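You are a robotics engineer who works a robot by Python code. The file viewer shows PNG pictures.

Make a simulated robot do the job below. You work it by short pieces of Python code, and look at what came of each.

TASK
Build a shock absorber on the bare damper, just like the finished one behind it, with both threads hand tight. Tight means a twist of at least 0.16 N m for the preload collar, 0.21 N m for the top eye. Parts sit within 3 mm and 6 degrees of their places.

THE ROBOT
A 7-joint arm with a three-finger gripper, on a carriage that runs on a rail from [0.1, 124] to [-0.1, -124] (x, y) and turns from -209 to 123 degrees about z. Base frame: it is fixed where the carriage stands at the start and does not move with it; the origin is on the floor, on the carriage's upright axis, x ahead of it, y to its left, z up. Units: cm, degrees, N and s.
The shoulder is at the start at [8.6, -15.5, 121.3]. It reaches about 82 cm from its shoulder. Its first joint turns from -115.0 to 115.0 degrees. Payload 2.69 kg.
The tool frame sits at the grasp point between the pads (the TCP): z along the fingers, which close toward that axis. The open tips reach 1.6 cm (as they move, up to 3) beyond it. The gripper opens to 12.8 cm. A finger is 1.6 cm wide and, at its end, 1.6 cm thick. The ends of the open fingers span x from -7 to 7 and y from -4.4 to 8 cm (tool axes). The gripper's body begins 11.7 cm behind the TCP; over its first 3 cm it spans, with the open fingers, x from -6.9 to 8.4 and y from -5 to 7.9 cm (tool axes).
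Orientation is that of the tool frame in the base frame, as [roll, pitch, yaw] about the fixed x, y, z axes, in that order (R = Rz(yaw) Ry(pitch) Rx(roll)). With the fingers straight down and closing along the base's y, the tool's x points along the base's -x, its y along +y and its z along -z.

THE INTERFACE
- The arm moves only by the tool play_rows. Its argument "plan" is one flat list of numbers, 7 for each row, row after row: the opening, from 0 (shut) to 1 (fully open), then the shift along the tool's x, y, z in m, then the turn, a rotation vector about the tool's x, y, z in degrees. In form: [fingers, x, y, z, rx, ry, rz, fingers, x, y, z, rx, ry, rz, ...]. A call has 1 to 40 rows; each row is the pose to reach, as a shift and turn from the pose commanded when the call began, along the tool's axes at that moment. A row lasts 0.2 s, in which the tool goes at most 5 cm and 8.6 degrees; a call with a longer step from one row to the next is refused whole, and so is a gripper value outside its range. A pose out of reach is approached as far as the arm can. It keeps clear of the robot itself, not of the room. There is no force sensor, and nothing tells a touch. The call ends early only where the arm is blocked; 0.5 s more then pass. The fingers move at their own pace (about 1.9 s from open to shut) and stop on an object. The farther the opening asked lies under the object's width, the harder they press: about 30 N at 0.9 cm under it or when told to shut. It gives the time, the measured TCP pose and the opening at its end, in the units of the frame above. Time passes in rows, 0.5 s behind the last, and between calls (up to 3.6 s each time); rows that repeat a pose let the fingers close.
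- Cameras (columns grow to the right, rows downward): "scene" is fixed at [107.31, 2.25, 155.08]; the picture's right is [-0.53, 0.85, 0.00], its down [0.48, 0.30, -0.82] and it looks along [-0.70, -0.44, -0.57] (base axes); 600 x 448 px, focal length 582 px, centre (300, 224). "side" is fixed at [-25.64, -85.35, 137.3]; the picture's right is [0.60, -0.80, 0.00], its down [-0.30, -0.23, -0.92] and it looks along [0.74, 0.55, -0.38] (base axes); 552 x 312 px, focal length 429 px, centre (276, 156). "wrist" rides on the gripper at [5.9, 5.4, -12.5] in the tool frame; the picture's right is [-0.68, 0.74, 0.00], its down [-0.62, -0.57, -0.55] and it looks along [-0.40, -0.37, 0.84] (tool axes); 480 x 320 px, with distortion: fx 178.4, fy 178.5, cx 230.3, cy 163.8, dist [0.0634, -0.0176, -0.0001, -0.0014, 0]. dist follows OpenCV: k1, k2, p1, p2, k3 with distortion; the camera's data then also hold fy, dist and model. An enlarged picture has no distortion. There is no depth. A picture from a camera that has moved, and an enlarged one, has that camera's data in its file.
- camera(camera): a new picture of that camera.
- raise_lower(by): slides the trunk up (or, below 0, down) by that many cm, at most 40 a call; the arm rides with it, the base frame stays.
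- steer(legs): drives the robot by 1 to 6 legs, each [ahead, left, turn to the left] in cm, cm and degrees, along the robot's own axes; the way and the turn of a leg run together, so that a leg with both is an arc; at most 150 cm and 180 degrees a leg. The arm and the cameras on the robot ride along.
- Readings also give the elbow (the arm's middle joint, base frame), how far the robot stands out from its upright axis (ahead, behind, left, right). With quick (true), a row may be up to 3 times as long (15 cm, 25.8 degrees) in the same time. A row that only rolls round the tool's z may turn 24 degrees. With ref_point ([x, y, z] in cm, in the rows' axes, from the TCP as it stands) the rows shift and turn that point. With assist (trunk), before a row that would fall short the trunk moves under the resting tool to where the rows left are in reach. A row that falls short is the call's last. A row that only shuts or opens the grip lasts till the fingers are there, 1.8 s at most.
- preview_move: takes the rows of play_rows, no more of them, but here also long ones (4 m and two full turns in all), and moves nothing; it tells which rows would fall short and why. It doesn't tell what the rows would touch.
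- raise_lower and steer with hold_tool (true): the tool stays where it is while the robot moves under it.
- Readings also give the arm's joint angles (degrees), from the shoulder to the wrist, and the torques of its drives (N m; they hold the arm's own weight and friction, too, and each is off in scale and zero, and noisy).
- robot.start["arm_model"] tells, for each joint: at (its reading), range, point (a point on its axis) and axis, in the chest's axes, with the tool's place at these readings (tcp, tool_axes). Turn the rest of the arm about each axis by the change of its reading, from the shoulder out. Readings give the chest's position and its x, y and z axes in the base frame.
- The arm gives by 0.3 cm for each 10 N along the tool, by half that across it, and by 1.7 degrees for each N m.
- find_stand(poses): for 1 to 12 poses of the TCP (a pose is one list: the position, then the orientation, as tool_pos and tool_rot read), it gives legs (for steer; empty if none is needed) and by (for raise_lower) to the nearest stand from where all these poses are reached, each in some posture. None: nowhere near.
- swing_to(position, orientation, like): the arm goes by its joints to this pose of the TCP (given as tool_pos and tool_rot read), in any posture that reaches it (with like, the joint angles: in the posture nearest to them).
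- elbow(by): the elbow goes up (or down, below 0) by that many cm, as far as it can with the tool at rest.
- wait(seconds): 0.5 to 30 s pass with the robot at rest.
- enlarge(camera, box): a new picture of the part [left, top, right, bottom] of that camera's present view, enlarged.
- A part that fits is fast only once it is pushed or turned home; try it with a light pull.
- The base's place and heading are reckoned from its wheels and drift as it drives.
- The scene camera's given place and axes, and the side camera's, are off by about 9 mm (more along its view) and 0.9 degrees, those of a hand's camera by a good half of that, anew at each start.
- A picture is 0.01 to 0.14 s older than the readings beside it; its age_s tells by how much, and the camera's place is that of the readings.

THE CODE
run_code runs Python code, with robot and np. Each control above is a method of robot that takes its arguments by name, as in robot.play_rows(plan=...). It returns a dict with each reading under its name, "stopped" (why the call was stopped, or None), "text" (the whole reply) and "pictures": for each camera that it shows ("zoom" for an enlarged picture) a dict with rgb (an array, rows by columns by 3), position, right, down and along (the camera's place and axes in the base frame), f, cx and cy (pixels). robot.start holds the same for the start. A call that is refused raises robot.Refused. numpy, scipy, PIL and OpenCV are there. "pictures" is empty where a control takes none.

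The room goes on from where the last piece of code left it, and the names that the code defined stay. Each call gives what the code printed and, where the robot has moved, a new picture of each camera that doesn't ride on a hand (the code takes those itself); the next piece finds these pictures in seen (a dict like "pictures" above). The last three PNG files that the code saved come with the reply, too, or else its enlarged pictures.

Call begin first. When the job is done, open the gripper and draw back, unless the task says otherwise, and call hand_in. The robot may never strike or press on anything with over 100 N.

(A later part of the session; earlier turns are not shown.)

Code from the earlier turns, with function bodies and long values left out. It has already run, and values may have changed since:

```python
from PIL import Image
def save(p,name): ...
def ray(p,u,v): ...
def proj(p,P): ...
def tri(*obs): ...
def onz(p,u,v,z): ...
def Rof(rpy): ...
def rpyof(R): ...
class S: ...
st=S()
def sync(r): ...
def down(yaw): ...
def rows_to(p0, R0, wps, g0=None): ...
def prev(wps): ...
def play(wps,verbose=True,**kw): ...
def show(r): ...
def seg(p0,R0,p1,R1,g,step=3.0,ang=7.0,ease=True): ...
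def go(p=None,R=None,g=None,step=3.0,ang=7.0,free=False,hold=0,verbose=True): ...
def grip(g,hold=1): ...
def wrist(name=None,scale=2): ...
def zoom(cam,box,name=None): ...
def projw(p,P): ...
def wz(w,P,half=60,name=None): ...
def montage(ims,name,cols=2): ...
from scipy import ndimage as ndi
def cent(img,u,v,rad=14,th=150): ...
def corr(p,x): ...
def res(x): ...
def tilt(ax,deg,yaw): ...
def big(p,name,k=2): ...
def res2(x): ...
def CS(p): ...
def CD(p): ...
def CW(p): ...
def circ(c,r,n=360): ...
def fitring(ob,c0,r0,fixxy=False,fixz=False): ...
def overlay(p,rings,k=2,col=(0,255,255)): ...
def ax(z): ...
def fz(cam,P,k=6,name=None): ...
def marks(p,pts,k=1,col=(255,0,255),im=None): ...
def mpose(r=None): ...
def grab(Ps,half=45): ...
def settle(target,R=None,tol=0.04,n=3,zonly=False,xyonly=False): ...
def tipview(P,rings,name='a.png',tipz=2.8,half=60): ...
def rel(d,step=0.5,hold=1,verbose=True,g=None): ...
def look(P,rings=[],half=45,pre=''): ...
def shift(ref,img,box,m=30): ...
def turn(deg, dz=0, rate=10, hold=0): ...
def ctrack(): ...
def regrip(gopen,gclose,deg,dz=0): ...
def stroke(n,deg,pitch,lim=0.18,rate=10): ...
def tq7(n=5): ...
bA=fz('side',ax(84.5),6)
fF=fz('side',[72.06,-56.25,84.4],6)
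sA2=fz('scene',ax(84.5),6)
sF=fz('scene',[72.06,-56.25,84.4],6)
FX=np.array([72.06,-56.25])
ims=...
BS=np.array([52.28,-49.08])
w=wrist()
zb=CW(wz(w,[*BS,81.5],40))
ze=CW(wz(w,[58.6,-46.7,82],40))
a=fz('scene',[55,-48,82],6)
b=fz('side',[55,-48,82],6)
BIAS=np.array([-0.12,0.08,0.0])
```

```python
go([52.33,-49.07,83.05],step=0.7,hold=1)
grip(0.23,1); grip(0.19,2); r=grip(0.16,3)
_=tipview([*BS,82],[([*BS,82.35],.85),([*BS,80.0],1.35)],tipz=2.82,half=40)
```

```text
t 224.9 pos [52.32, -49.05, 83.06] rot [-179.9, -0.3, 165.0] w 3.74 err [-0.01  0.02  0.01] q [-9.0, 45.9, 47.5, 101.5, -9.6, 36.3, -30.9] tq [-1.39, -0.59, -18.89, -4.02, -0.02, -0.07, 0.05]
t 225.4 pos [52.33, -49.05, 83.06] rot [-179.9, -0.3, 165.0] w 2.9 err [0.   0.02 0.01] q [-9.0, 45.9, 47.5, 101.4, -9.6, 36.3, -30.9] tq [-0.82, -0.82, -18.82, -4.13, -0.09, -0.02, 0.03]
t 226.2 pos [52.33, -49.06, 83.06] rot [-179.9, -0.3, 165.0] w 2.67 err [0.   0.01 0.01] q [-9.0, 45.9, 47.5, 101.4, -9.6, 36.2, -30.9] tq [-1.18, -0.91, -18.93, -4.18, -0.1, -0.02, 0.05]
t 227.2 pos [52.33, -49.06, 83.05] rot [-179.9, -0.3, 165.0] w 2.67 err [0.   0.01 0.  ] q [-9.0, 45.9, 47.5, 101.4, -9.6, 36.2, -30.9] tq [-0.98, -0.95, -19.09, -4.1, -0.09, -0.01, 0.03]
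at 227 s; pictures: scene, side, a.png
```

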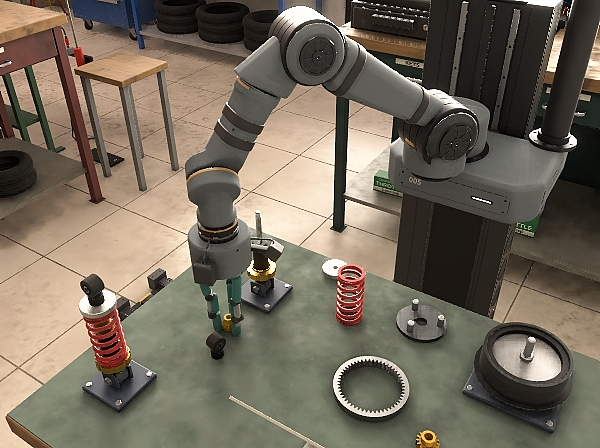

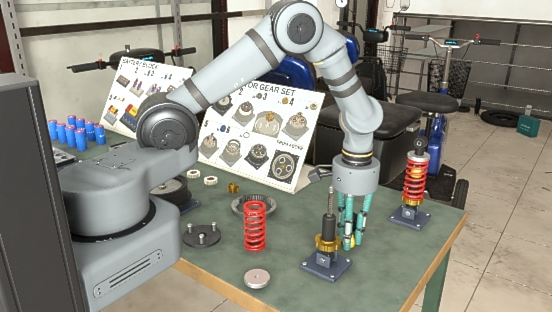

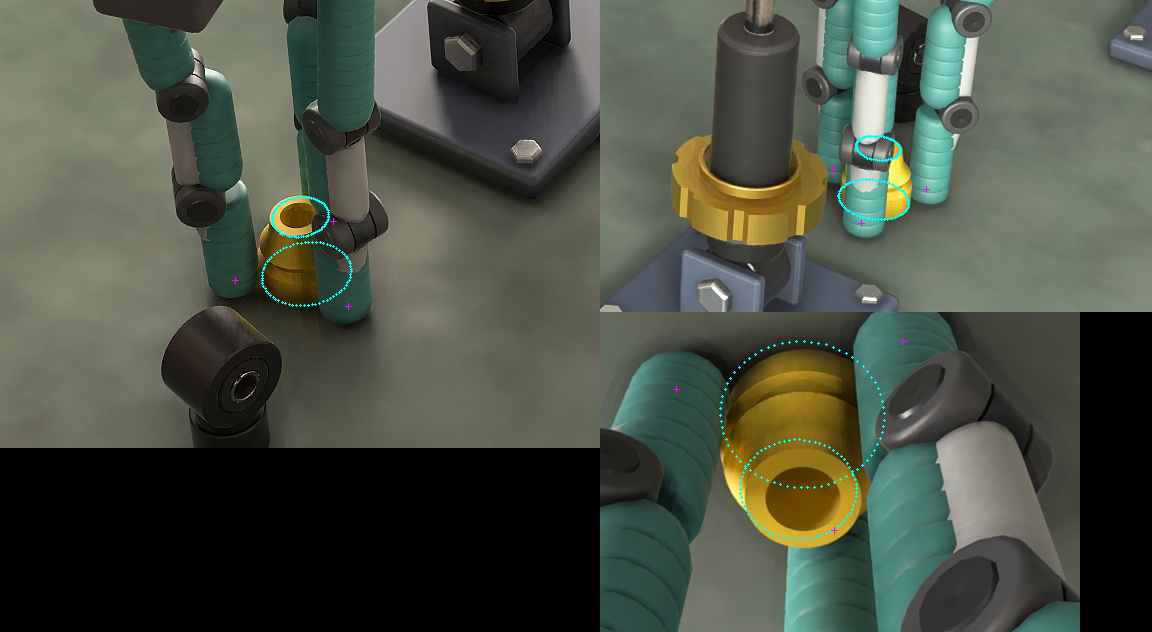

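```python
go([st.p[0],st.p[1],88],step=1,verbose=False)
go([st.p[0],st.p[1],104.5],step=3,verbose=False)
AXc=np.array([42.04,-49.14])
go([*AXc,104.5],down(213),step=2,hold=1)
r=go([*AXc,102.9],step=0.8,hold=2)
LB=look(ax(100),[(ax(99.24),.42),(ax(99.82),1.35),(ax(102.2),.85)],half=40)
```

```text
t 233.3 pos [41.86, -49.06, 104.38] rot [-180.0, -0.2, -147.2] w 2.67 err [-0.18  0.08 -0.12] q [4.7, 38.8, 4.9, 113.9, -20.2, 72.0, -96.4] tq [-0.7, -0.63, -10.03, -6.4, -0.01, 0.09, 0.0]
t 234.1 pos [41.95, -49.05, 102.88] rot [180.0, -0.1, -147.2] w 2.67 err [-0.09  0.09 -0.02] q [4.3, 39.5, 6.2, 116.3, -18.7, 67.6, -95.0] tq [-1.27, -0.74, -11.1, -5.8, -0.06, -0.04, 0.02]
at 234 s; pictures: scene, side, a.png
```

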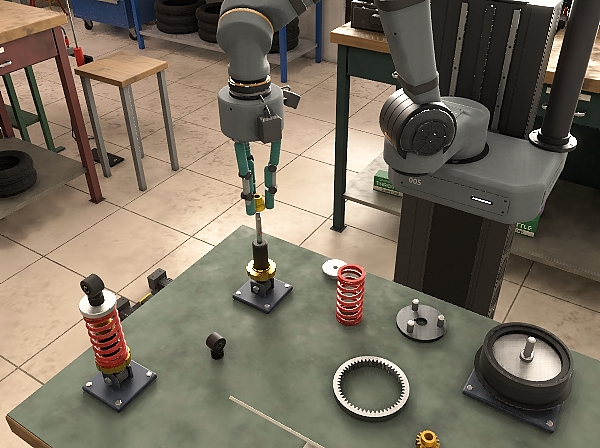

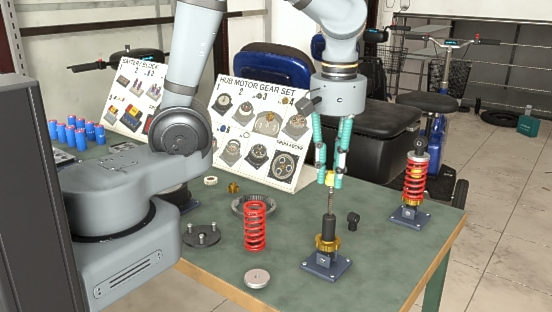

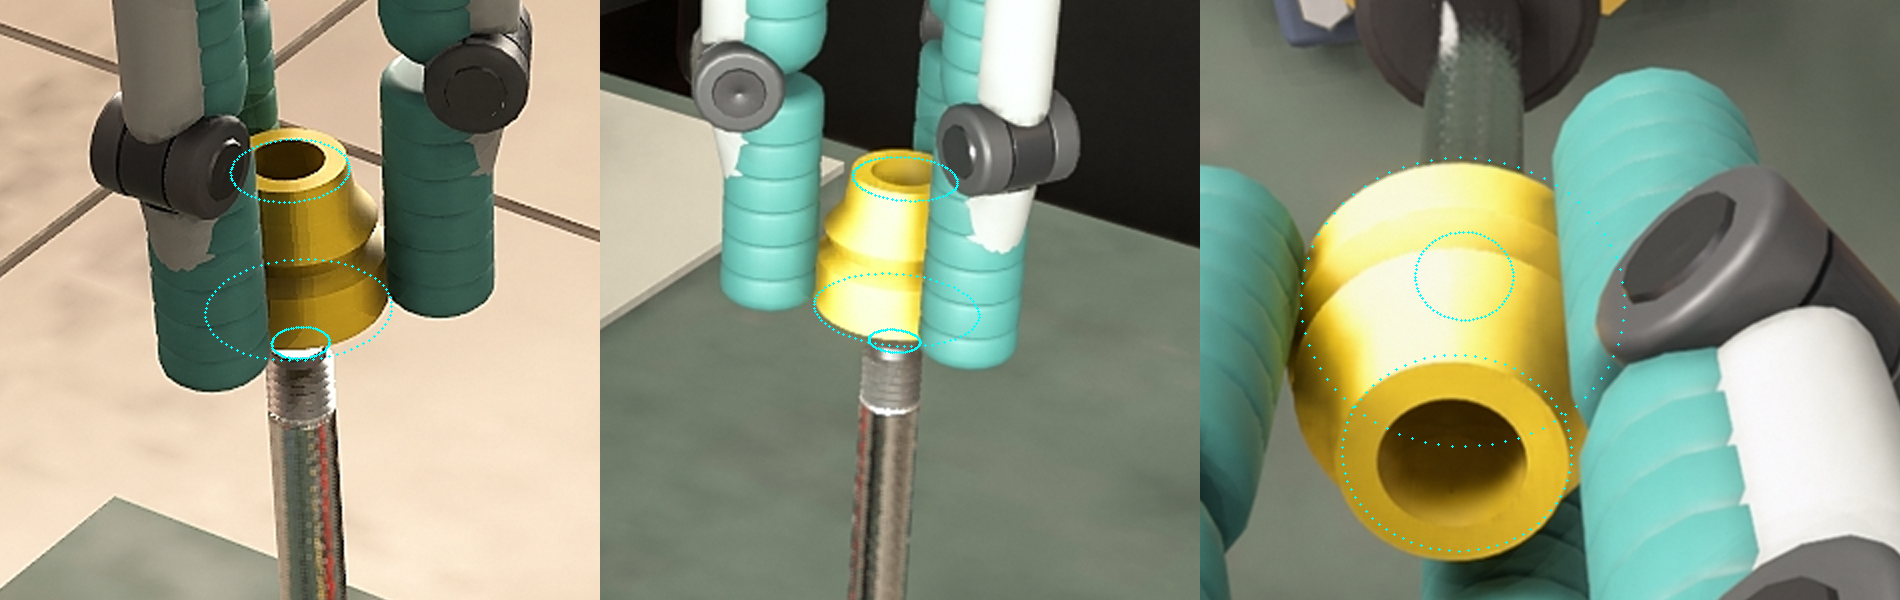

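```python
rel([0,0.02,0],verbose=False)
ppc2=(proj(LB[1],ax(100))-proj(LB[1],ax(101)))[1]
z0=st.p[2]; tb=(285,60,365,105); prevb=LB[1]
for i,dz in enumerate([0.5,0.3,0.25,0.25,0.3,0.4]):
    r=rel([0,0,-dz],step=0.2)
    b=fz('side',ax(100),6); d=shift(LB[1]['rgb'],b['rgb'],tb,m=70)
    print('   cmd',round(z0-st.p[2],2),'real',d[0]/ppc2,d[1])
    if (z0-st.p[2])-d[0][1]/ppc2>0.17: print('resist'); break
_=look(ax(99),[(ax(99.24),.42)],half=40)
```

```text
t 235.9 pos [42.05, -49.15, 102.38] rot [-180.0, -0.1, -147.1] w 2.67 err [ 0.01 -0.03 -0.02] q [4.1, 39.7, 6.8, 116.9, -18.2, 66.1, -94.6] tq [-0.52, -0.4, -11.27, -5.5, -0.02, -0.07, 0.01]
   cmd 0.5 real [-0.01  0.49] 0.8798346
t 236.7 pos [41.94, -49.04, 102.01] rot [180.0, -0.2, -147.1] w 2.67 err [-0.1   0.08 -0.09] q [4.1, 39.8, 7.1, 117.4, -17.9, 65.2, -94.3] tq [-0.9, -0.71, -11.29, -5.53, -0.05, -0.05, 0.04]
   cmd 0.8 real [-0.03  0.87] 0.8750715
t 237.4 pos [41.92, -48.91, 101.79] rot [180.0, -0.2, -147.1] w 2.67 err [-0.12  0.21 -0.06] q [4.0, 39.9, 7.2, 117.9, -17.6, 64.4, -94.1] tq [-1.38, -0.46, -10.93, -5.42, -0.07, -0.06, 0.05]
   cmd 1.05 real [-0.12  1.15] 0.86298174
t 238.1 pos [42.01, -49.04, 101.68] rot [180.0, -0.1, -147.1] w 2.67 err [-0.03  0.08  0.08] q [3.9, 40.0, 7.4, 118.2, -17.4, 63.7, -93.9] tq [-1.28, -0.72, -10.8, -5.54, -0.13, 0.04, 0.05]
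   cmd 1.3 real [-0.15  1.37] 0.87067413
t 238.8 pos [41.94, -49.0, 101.14] rot [180.0, -0.1, -147.1] w 2.67 err [-0.1   0.12 -0.16] q [3.8, 40.1, 7.7, 118.6, -17.2, 62.9, -93.7] tq [-1.17, -0.86, -11.39, -5.61, -0.12, 0.03, 0.02]
   cmd 1.6 real [-0.15  1.66] 0.864154
t 240.1 pos [41.98, -48.95, 100.8] rot [180.0, -0.1, -147.1] w 2.67 err [-0.06  0.17 -0.1 ] q [3.7, 40.3, 8.2, 119.1, -16.8, 61.7, -93.4] tq [-1.18, -0.66, -10.66, -5.55, -0.13, -0.02, 0.06]
   cmd 2.0 real [-0.19  2.07] 0.84832484
at 240 s; pictures: scene, side, a.png
```

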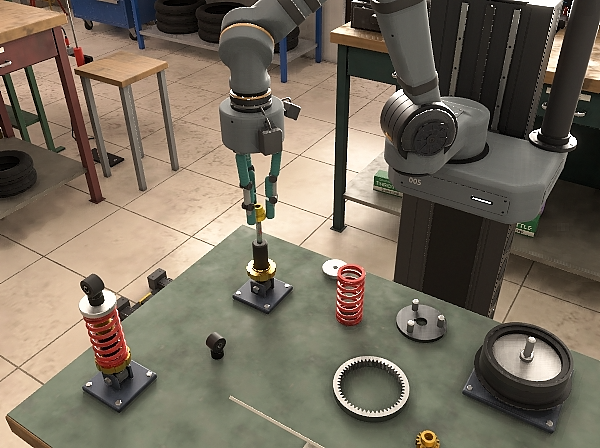

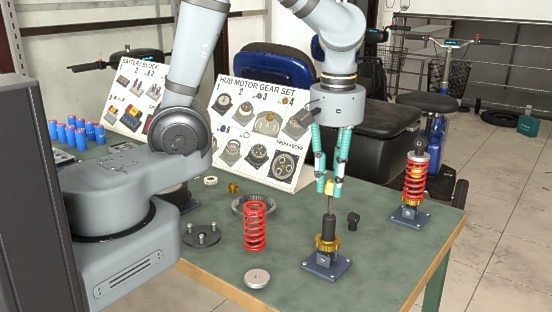

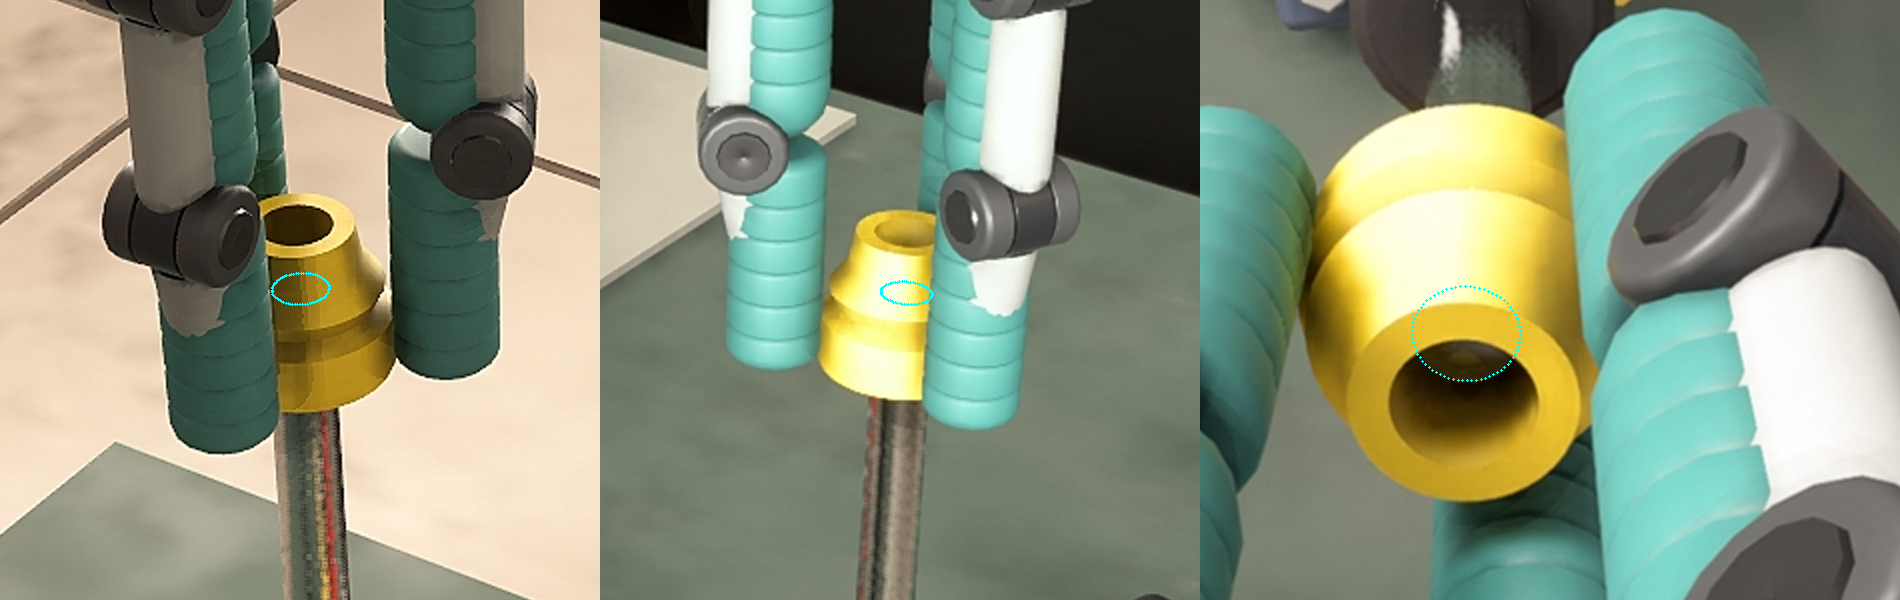

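```python
for zc_ in [99.5,98,96.8,96.0]:
    r=go([st.p[0],st.p[1],zc_],step=0.4,hold=1)
    if r['tool_pos'][2]-st.p[2]>0.3: print('resist'); break
LB2=look(ax(93.5),[],half=40); z0=st.p[2]
for i in range(6):
    r=rel([0,0,-0.15],step=0.2)
    b=fz('side',ax(93.5),6); d=shift(LB2[1]['rgb'],b['rgb'],(250,110,310,175),m=40)
    print('   cmd',round(z0-st.p[2],2),'real',d[0]/25.6,d[1])
    if (z0-st.p[2])-d[0][1]/25.6>0.1: print('contact'); break
_=look(ax(93.5),[(ax(92.55),1.35),(ax(94.9),.85)],half=40)
fF=fz('side',[72.1,-56.25,93.5],6); Image.fromarray(overlay(fF,[(np.r_[72.15,-56.2,92.4],1.35),(np.r_[72.15,-56.2,94.75],.85)],k=2)).save('b.png')
```

```text
t 241.6 pos [41.91, -49.06, 99.43] rot [180.0, -0.1, -147.1] w 2.67 err [-0.13  0.06 -0.07] q [3.3, 40.8, 9.8, 120.8, -15.6, 57.7, -92.2] tq [-1.22, -0.63, -11.64, -5.23, -0.05, -0.03, 0.04]
t 243.1 pos [41.97, -49.0, 98.04] rot [180.0, -0.2, -147.1] w 2.67 err [-0.07  0.12  0.04] q [2.9, 41.4, 11.6, 122.5, -14.4, 53.6, -91.1] tq [-0.96, -0.73, -11.57, -4.93, -0.01, -0.07, 0.05]
t 244.7 pos [41.92, -49.03, 96.71] rot [180.0, -0.1, -147.1] w 2.67 err [-0.12  0.09 -0.09] q [2.6, 41.8, 13.2, 123.8, -13.4, 50.1, -90.2] tq [-1.41, -0.4, -12.19, -4.72, -0.08, -0.05, 0.06]
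t 245.4 pos [42.03, -49.01, 96.02] rot [180.0, -0.2, -147.1] w 2.67 err [-0.01  0.11  0.02] q [2.4, 42.0, 14.4, 124.5, -12.8, 48.0, -89.7] tq [-1.03, -0.52, -11.47, -4.99, 0.01, -0.06, 0.06]
t 246.0 pos [42.02, -48.92, 95.88] rot [180.0, -0.2, -147.1] w 2.67 err [-0.02  0.2   0.03] q [2.4, 42.1, 14.6, 124.6, -12.6, 47.6, -89.6] tq [-1.0, -0.69, -11.7, -4.67, -0.03, -0.08, 0.05]
   cmd 0.15 real [-0.01  0.16] 0.9952918
t 246.5 pos [41.86, -48.99, 95.61] rot [180.0, -0.1, -147.1] w 2.67 err [-0.18  0.13 -0.09] q [2.3, 42.2, 14.8, 124.8, -12.5, 47.1, -89.5] tq [-1.34, -0.61, -12.05, -4.67, -0.05, -0.08, 0.07]
   cmd 0.3 real [-0.03  0.37] 0.9901937
t 247.0 pos [42.13, -49.05, 95.55] rot [180.0, -0.1, -147.1] w 2.67 err [0.09 0.07 0.  ] q [2.3, 42.2, 15.0, 124.9, -12.4, 46.7, -89.4] tq [-1.2, -0.77, -12.57, -4.7, -0.1, 0.04, 0.05]
   cmd 0.45 real [-0.02  0.49] 0.98641825
t 247.5 pos [42.12, -49.04, 95.51] rot [-179.8, -0.1, -147.1] w 2.67 err [0.08 0.08 0.11] q [2.2, 42.3, 15.1, 125.0, -12.3, 46.3, -89.2] tq [-1.36, -0.63, -10.84, -3.9, -0.18, 0.06, 0.07]
   cmd 0.6 real [-0.03  0.54] 0.9938364
t 248.0 pos [42.12, -49.04, 95.51] rot [-179.8, 0.0, -147.1] w 2.67 err [0.08 0.08 0.26] q [2.2, 42.3, 15.1, 125.0, -12.4, 46.3, -89.2] tq [-0.94, -0.94, -8.9, -3.45, -0.22, 0.03, 0.03]
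   cmd 0.75 real [-0.04  0.54] 0.9944633
contact
at 248 s; pictures: scene, side, a.png, b.png
```

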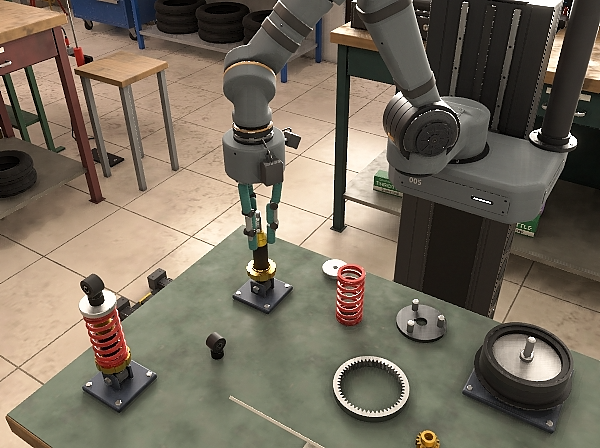

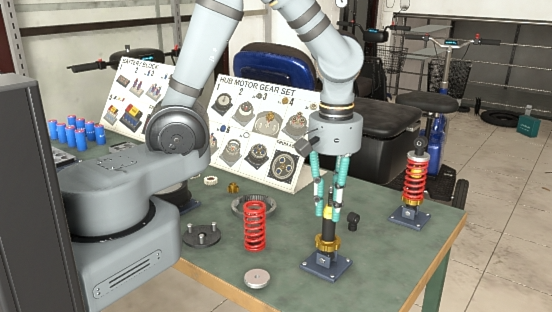

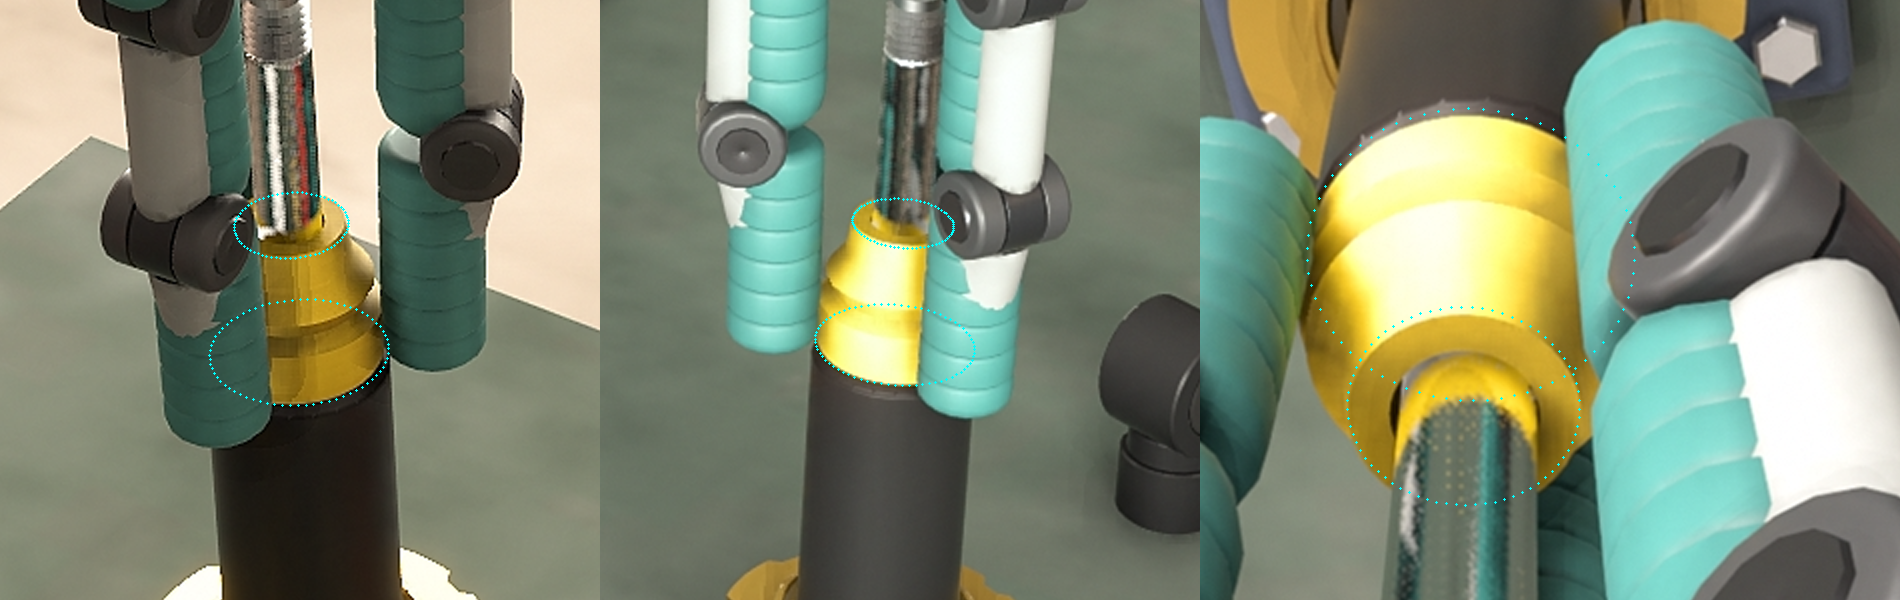

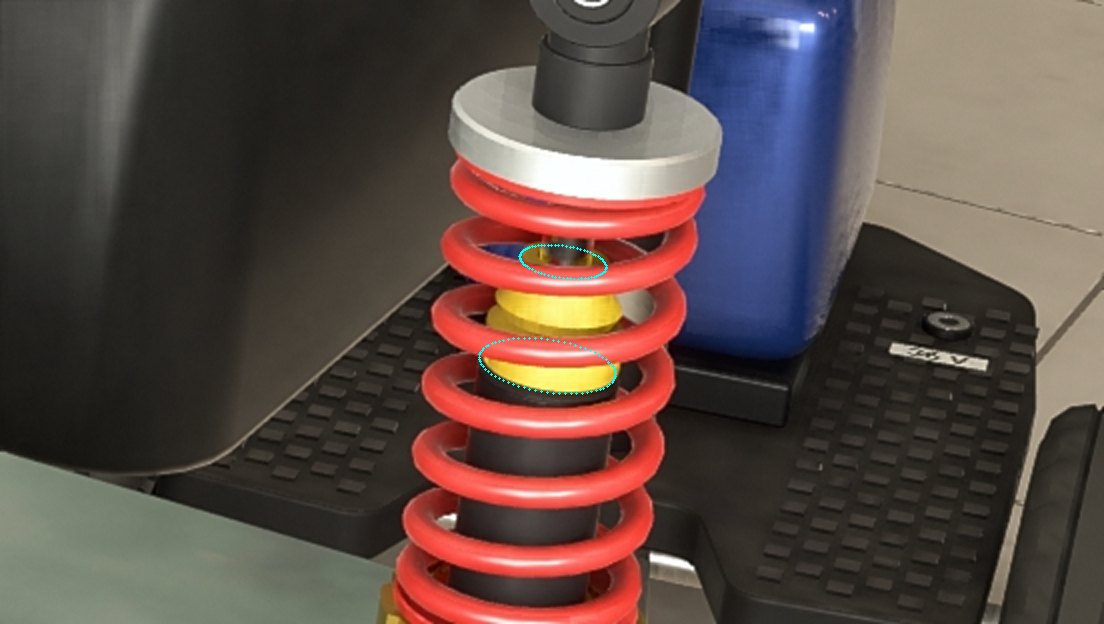

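```python
rel([0,0,0.17],verbose=False)
grip(0.36,2)
go([st.p[0],st.p[1],105],step=2,verbose=False)
SP=np.array([38.5,-32.05])
sp_s=fz('scene',[*SP,85.3],4.5); sp_d=fz('side',[*SP,85.3],4.5); fn_s=fz('scene',[72.15,-56.2,92],4); fn_d=fz('side',[72.15,-56.2,92],5)
go([*SP,105],down(213),g=0.56,step=2,verbose=False)
r=go(np.r_[SP,97]-BIAS,step=2,hold=2)
w=wrist(); zs=CW(wz(w,[*SP,88],66))
Image.fromarray(overlay(zs,[([*SP,90.5],2.44),([*SP,90.5],1.83),([*SP,80.0],2.44)])).save('a.png')
montage([sp_s['rgb'],fn_s['rgb'],sp_d['rgb'],fn_d['rgb']],'b.png')
```

```text
t 249.5 pos [41.94, -49.05, 95.36] rot [-179.9, -0.1, -147.1] w 4.52 err [-0.1   0.07 -0.06] q [2.3, 42.3, 15.1, 125.1, -12.3, 46.2, -89.2] tq [-0.92, -0.83, -12.08, -4.91, -0.1, 0.0, 0.04]
t 255.7 pos [38.56, -32.08, 96.91] rot [-179.8, -0.1, -147.1] w 7.17 err [-0.06  0.05 -0.09] q [-28.2, 58.7, 1.8, 139.5, -12.0, 44.9, -74.8] tq [-0.88, -0.86, -8.22, -4.48, -0.12, 0.05, 0.01]
at 256 s; pictures: scene, side, a.png, b.png
```

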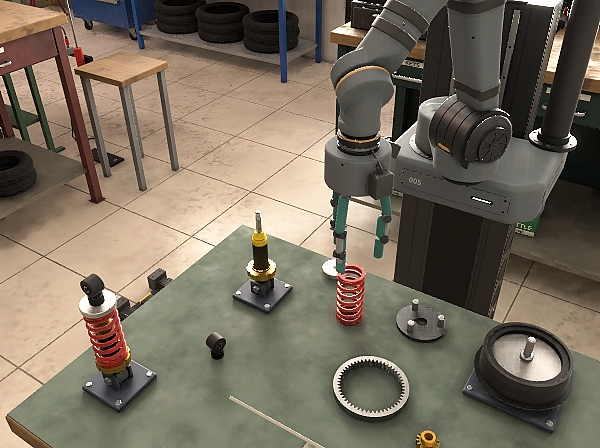

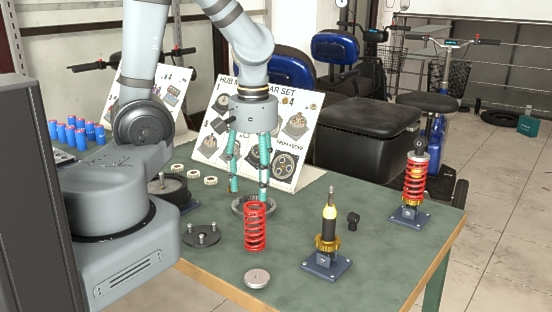

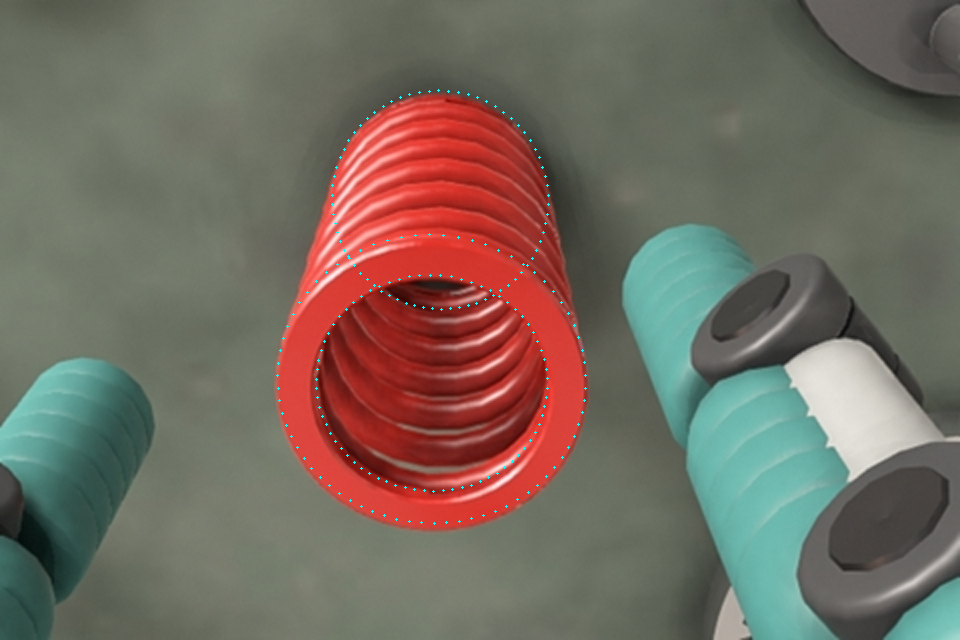

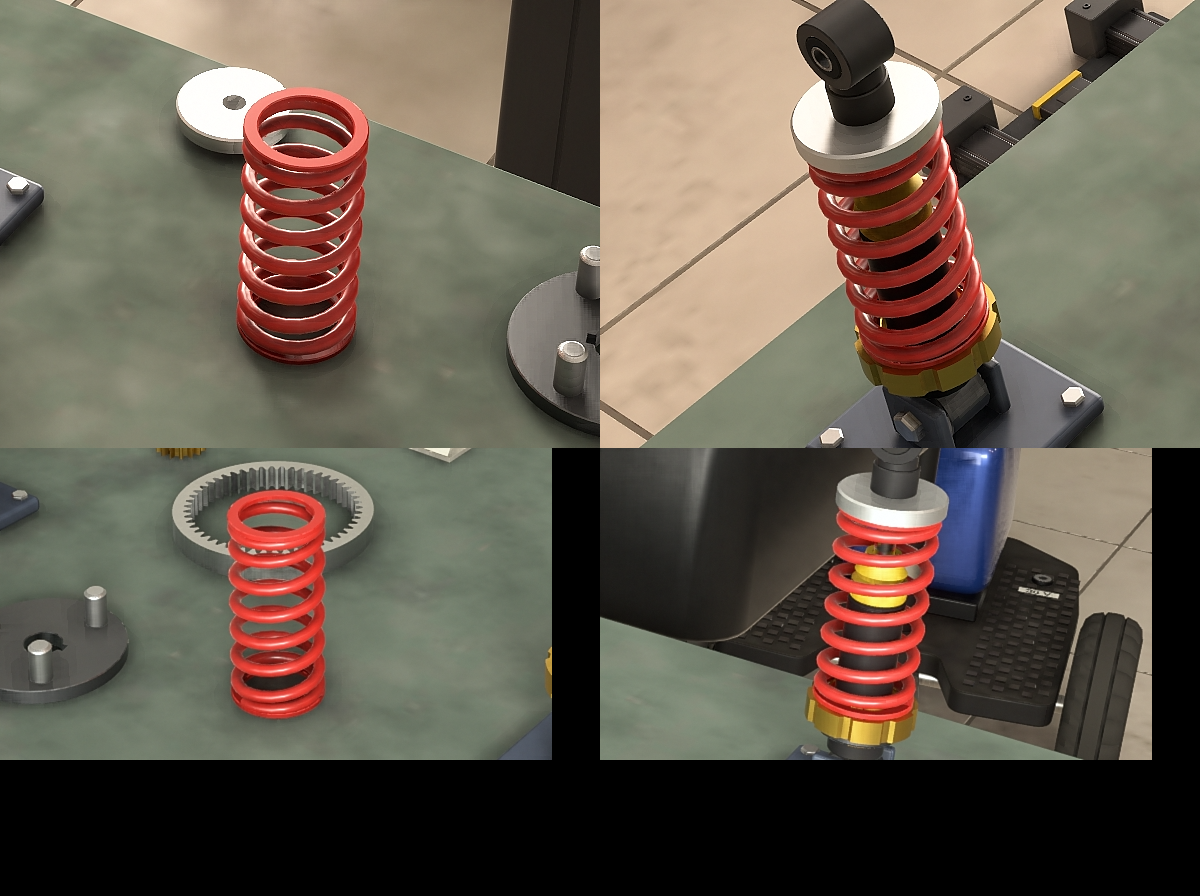

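```python
def redm(p):
    im=p['rgb'].astype(float); return np.clip((im[...,0]-im[...,1]*1.5-15)/25,0,1)
def helix_score(ps,c,z0,pitch,ph,R=2.16):
    t=np.linspace(2.2,8.2,500); th=np.radians(ph)+2*np.pi*(t-5.25)/pitch
    P=np.stack([c[0]+R*np.cos(th),c[1]+R*np.sin(th),z0+t],1); s=0
    for p,m in ps:
        uv=proj(p,P); s+=ndi.map_coordinates(m,[uv[:,1],uv[:,0]],order=1).mean()
    return s
for nm,pl,c,z0 in [('loose',[sp_s,sp_d],np.array([38.62,-32.0]),80.02),('fin',[fn_s,fn_d],np.array([72.17,-56.22]),86.7)]:
    ps=[(p,ndi.gaussian_filter(redm(p),3.5)) for p in pl]
    best=max((helix_score(ps,c,z0,pi,ph),pi,ph) for pi in np.arange(1.2,1.8,0.01) for ph in range(0,360,4)); print(nm,best)
    for one in ps: print('  ',max((helix_score([one],c,z0,best[1],ph),ph) for ph in range(0,360,2)))
```

```text
loose (np.float64(1.7691537345591841), np.float64(1.5400000000000003), 88)
   (np.float64(0.8601533231446074), 96)
   (np.float64(0.9124615525829304), 80)
fin (np.float64(1.6153071573248239), np.float64(1.5300000000000002), 156)
   (np.float64(0.8196301873985272), 158)
   (np.float64(0.7960024040047203), 152)
at 256 s; pictures: none, as the robot has not moved
```

```python
go(R=down(146),ang=20,verbose=False)
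go([38.58,-32.08,90.6],step=1.2,hold=1)
grip(0.42,1); grip(0.37,2); r=grip(0.335,3)
_=tipview([*SP,89],[([*SP,90.5],2.44)],tipz=2.95,half=66)
```

```text
t 259.5 pos [38.4, -31.91, 90.67] rot [-179.7, 0.1, 145.7] w 7.17 err [-0.18  0.17  0.07] q [-43.3, 77.2, 18.5, 136.6, -7.9, 28.7, -6.3] tq [-1.24, -1.18, -11.76, -3.33, -0.2, -0.1, 0.06]
t 260.3 pos [38.44, -31.96, 90.65] rot [-179.7, 0.1, 145.7] w 5.35 err [-0.14  0.12  0.05] q [-43.2, 77.1, 18.5, 136.6, -8.0, 28.7, -6.3] tq [-1.03, -0.96, -11.68, -3.6, -0.09, -0.01, 0.02]
t 261.1 pos [38.48, -31.99, 90.63] rot [-179.7, 0.2, 145.7] w 4.89 err [-0.1   0.09  0.03] q [-43.2, 77.1, 18.5, 136.6, -8.0, 28.7, -6.3] tq [-1.29, -0.79, -11.54, -3.1, -0.07, 0.08, 0.03]
t 262.1 pos [38.48, -32.0, 90.63] rot [-179.7, 0.1, 145.7] w 4.84 err [-0.1   0.08  0.03] q [-43.2, 77.1, 18.5, 136.6, -7.9, 28.7, -6.4] tq [-1.07, -0.95, -11.38, -3.37, -0.05, 0.03, 0.02]
at 262 s; pictures: scene, side, a.png
```

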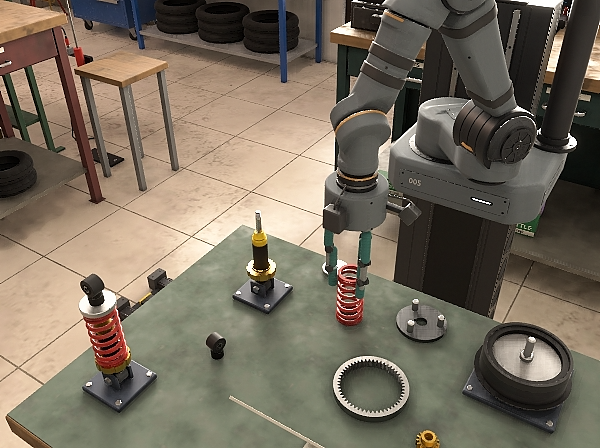

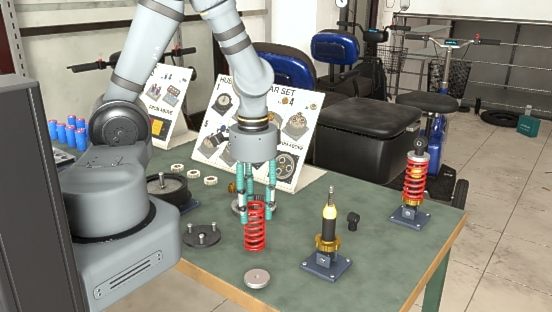

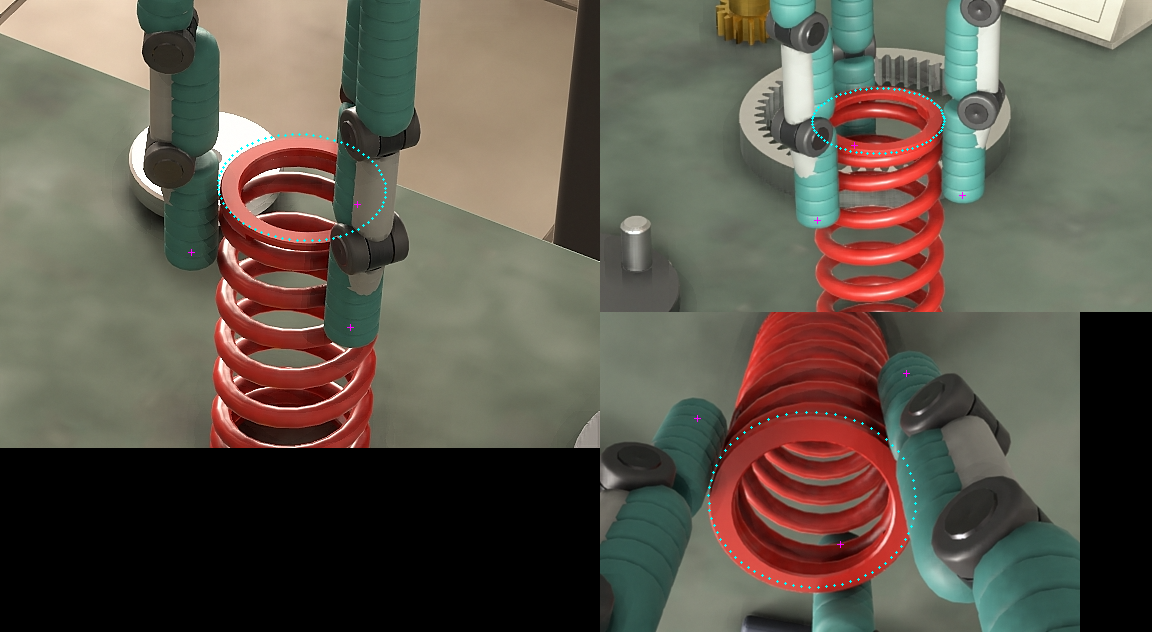

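```python
print(prev([(np.r_[st.p[:2],112.5],st.R,st.g),(np.r_[AXc,112.5],down(213),st.g)]))
go([st.p[0],st.p[1],94],step=1,verbose=False)
go([st.p[0],st.p[1],112.5],step=2.5,verbose=True)
go([*AXc,112.5],down(213),step=2,hold=1)
r=go([*AXc,110.8],step=0.8,hold=2)
rings=[(ax(100.2),2.44),(ax(110.7),2.44)]
a=fz('scene',ax(104),3.2); b=fz('side',ax(104),3.2)
montage([overlay(a,rings)[:,300:900],overlay(b,rings)[:,252:852]],'a.png')
```

```text
every row is in reach
t 266.5 pos [38.43, -31.91, 112.44] rot [-180.0, -0.1, 145.8] w 4.84 err [-0.15  0.17 -0.06] q [-36.9, 70.2, -6.4, 106.8, -28.9, 95.5, -27.9] tq [-1.1, -1.63, -8.3, -6.95, -0.14, -0.06, 0.05]
t 269.5 pos [42.07, -49.02, 112.45] rot [-180.0, 0.1, -147.3] w 4.91 err [ 0.03  0.12 -0.05] q [-8.6, 57.1, 7.4, 90.8, -29.8, 98.2, -111.1] tq [-1.33, -0.41, -12.88, -6.88, -0.16, -0.08, 0.06]
t 271.0 pos [41.97, -49.09, 110.72] rot [-179.9, 0.2, -147.6] w 4.91 err [-0.07  0.05 -0.08] q [-9.7, 58.6, 8.1, 94.0, -27.7, 93.1, -109.3] tq [-0.91, -1.51, -12.45, -7.54, -0.22, 0.06, 0.06]
at 271 s; pictures: scene, side, a.png
```

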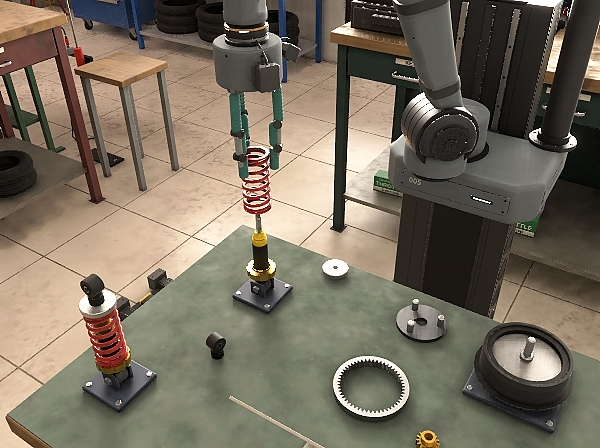

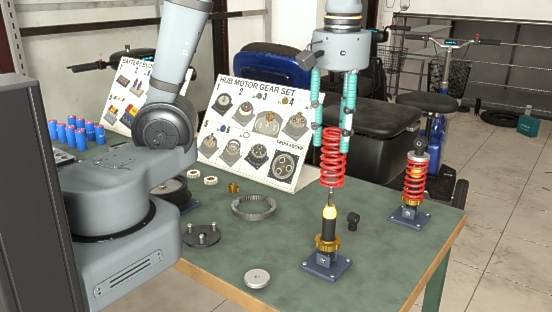

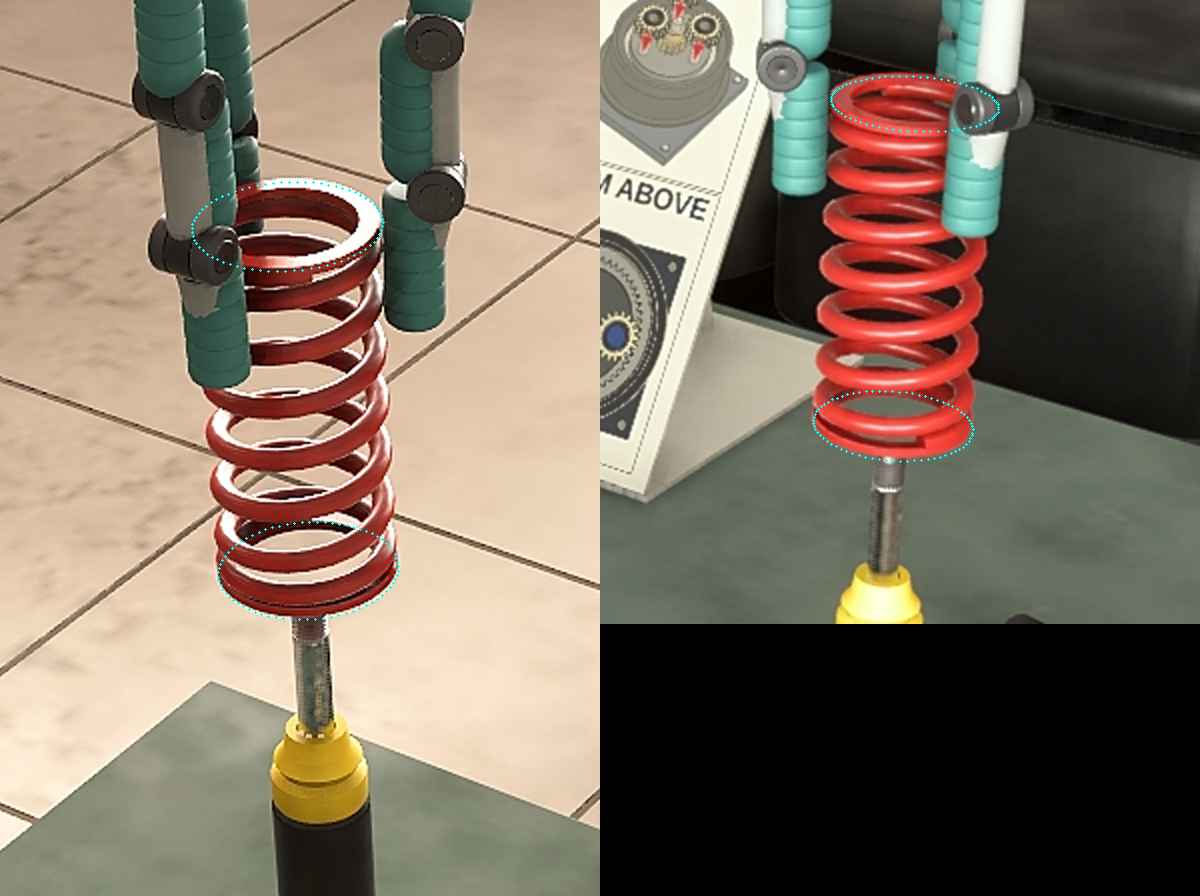

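```python
for zc_ in [107,104.5,102.5,100,98.3]:
    r=go([st.p[0],st.p[1],zc_],step=0.6,hold=1)
    if r['tool_pos'][2]-st.p[2]>0.3: print('resist'); break
LS=look(ax(88),[(ax(87.75),2.44),(ax(86.85),2.68)],half=50)
```

```text
t 273.1 pos [41.87, -49.02, 106.93] rot [179.9, 0.1, -146.9] w 4.91 err [-0.17  0.12 -0.07] q [-12.0, 61.5, 10.0, 100.7, -23.4, 82.0, -106.1] tq [-1.21, -0.55, -13.51, -6.76, -0.04, -0.03, -0.01]
t 274.9 pos [41.97, -49.05, 104.5] rot [179.9, 0.1, -146.9] w 4.91 err [-0.07  0.09  0.  ] q [-13.4, 63.0, 12.0, 104.3, -20.8, 75.0, -103.8] tq [-1.37, -0.55, -13.91, -6.66, -0.11, 0.0, 0.05]
t 276.4 pos [41.99, -49.1, 102.44] rot [179.8, 0.1, -146.9] w 4.91 err [-0.05  0.04 -0.06] q [-14.2, 64.2, 13.9, 106.9, -19.0, 69.7, -102.2] tq [-0.83, -0.96, -14.2, -6.62, -0.05, -0.05, 0.02]
t 278.3 pos [42.04, -48.95, 100.02] rot [179.9, 0.1, -146.9] w 4.91 err [0.   0.19 0.02] q [-15.3, 65.3, 16.5, 109.5, -17.0, 63.2, -100.3] tq [-0.78, -0.62, -14.28, -5.99, 0.0, -0.04, 0.0]
t 279.6 pos [41.91, -49.03, 98.31] rot [-180.0, 0.0, -146.9] w 4.91 err [-0.13  0.11  0.01] q [-16.0, 66.3, 18.3, 111.4, -15.6, 58.8, -99.1] tq [-0.92, -1.16, -14.95, -6.43, -0.16, 0.03, 0.05]
at 280 s; pictures: scene, side, a.png
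```

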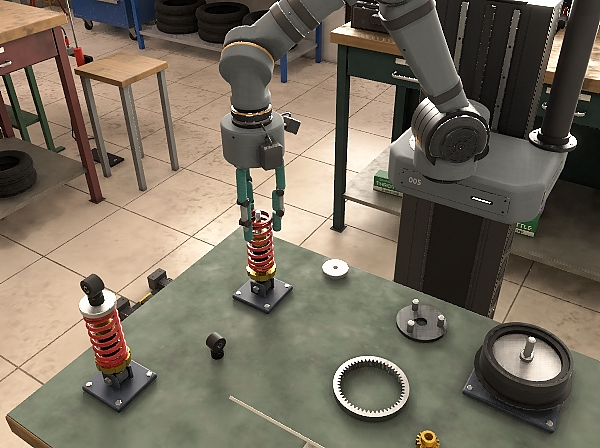

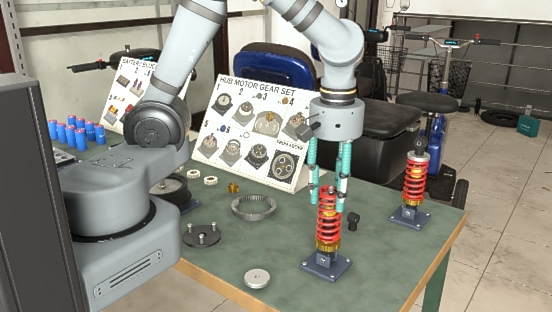

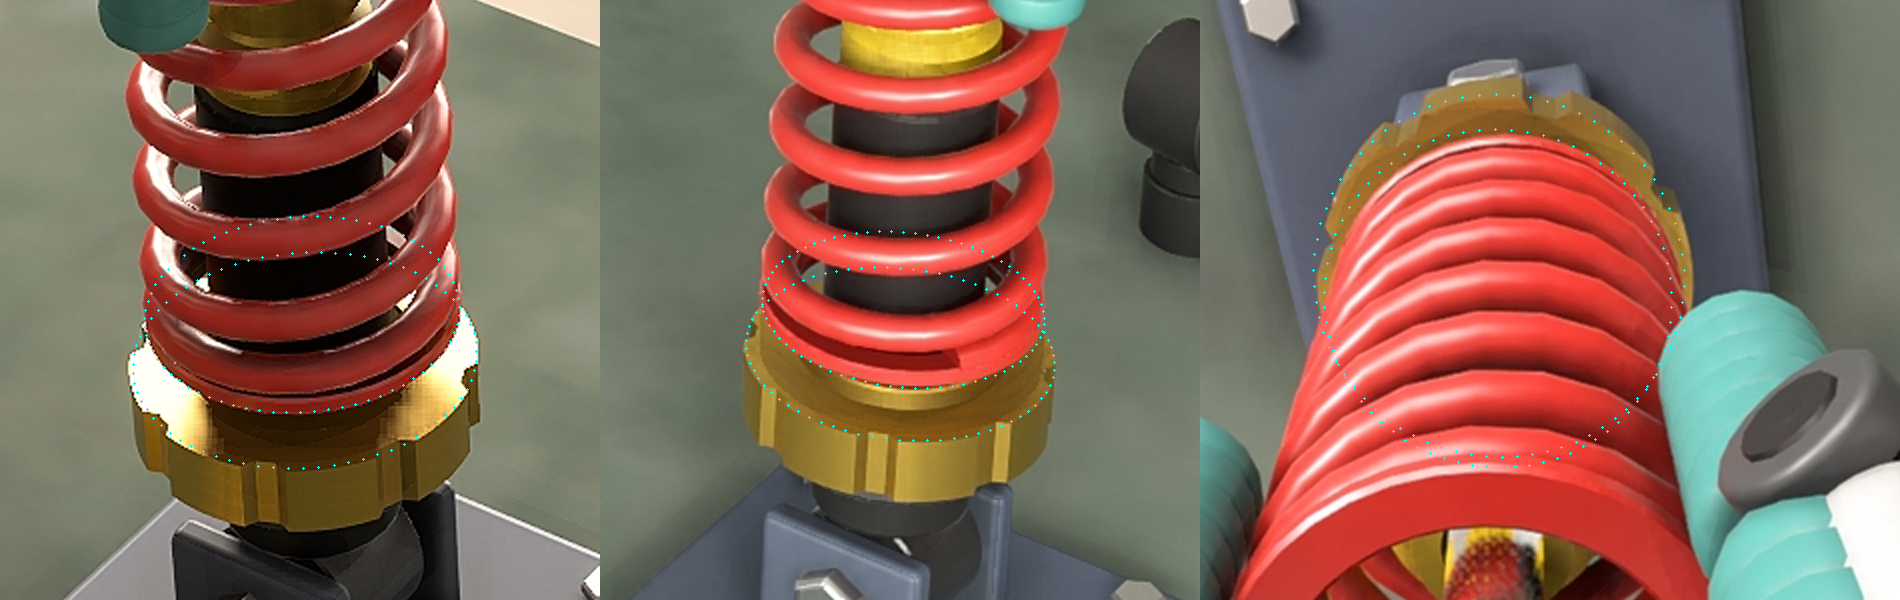

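```python
z0=st.p[2]
for dz in [0.4,0.2,0.15,0.15,0.15,0.12]:
    r=rel([0,0,-dz],step=0.2)
    b=fz('side',ax(88),6); d=shift(LS[1]['rgb'],b['rgb'],(230,155,320,192),m=30)
    print('   cmd',round(z0-st.p[2],2),'real',d[0]/24.6,d[1])
    if (z0-st.p[2])-d[0][1]/24.6>0.1: print('contact'); break
_=look(ax(88),[(ax(86.85),2.44)],half=50)
```

```text
t 280.9 pos [41.87, -49.06, 97.88] rot [-180.0, 0.0, -146.9] w 4.91 err [-0.17  0.08 -0.02] q [-16.0, 66.4, 18.8, 111.7, -15.3, 57.9, -99.0] tq [-1.01, -0.9, -15.08, -5.99, -0.11, 0.02, 0.03]
   cmd 0.4 real [0.02 0.46] 0.9898401
t 281.6 pos [42.05, -49.08, 97.75] rot [-180.0, 0.0, -146.9] w 4.91 err [0.01 0.06 0.05] q [-16.2, 66.5, 19.0, 111.9, -15.2, 57.4, -98.8] tq [-1.39, -0.61, -14.57, -5.73, 0.0, -0.07, 0.06]
   cmd 0.6 real [0.01 0.6 ] 0.9863672
t 282.1 pos [41.99, -49.01, 97.45] rot [179.9, 0.0, -146.9] w 4.91 err [-0.05  0.13 -0.1 ] q [-16.2, 66.6, 19.3, 112.0, -15.0, 56.9, -98.7] tq [-1.42, -0.58, -15.26, -5.82, -0.03, -0.03, 0.05]
   cmd 0.75 real [-0.04  0.82] 0.9667931
t 282.6 pos [41.98, -48.95, 97.35] rot [179.9, 0.0, -146.9] w 4.91 err [-0.06  0.19 -0.05] q [-16.3, 66.6, 19.4, 112.1, -14.9, 56.7, -98.6] tq [-1.04, -0.9, -14.67, -5.9, -0.03, -0.07, 0.05]
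   cmd 0.9 real [-0.07  0.9 ] 0.98073727
t 283.1 pos [41.97, -48.92, 97.34] rot [-179.9, 0.0, -146.9] w 4.91 err [-0.07  0.22  0.09] q [-16.4, 66.7, 19.5, 112.2, -14.9, 56.4, -98.4] tq [-1.33, -0.25, -13.42, -4.78, -0.19, -0.15, 0.07]
   cmd 1.05 real [-0.05  0.94] 0.9945578
contact
at 283 s; pictures: scene, side, a.png
```

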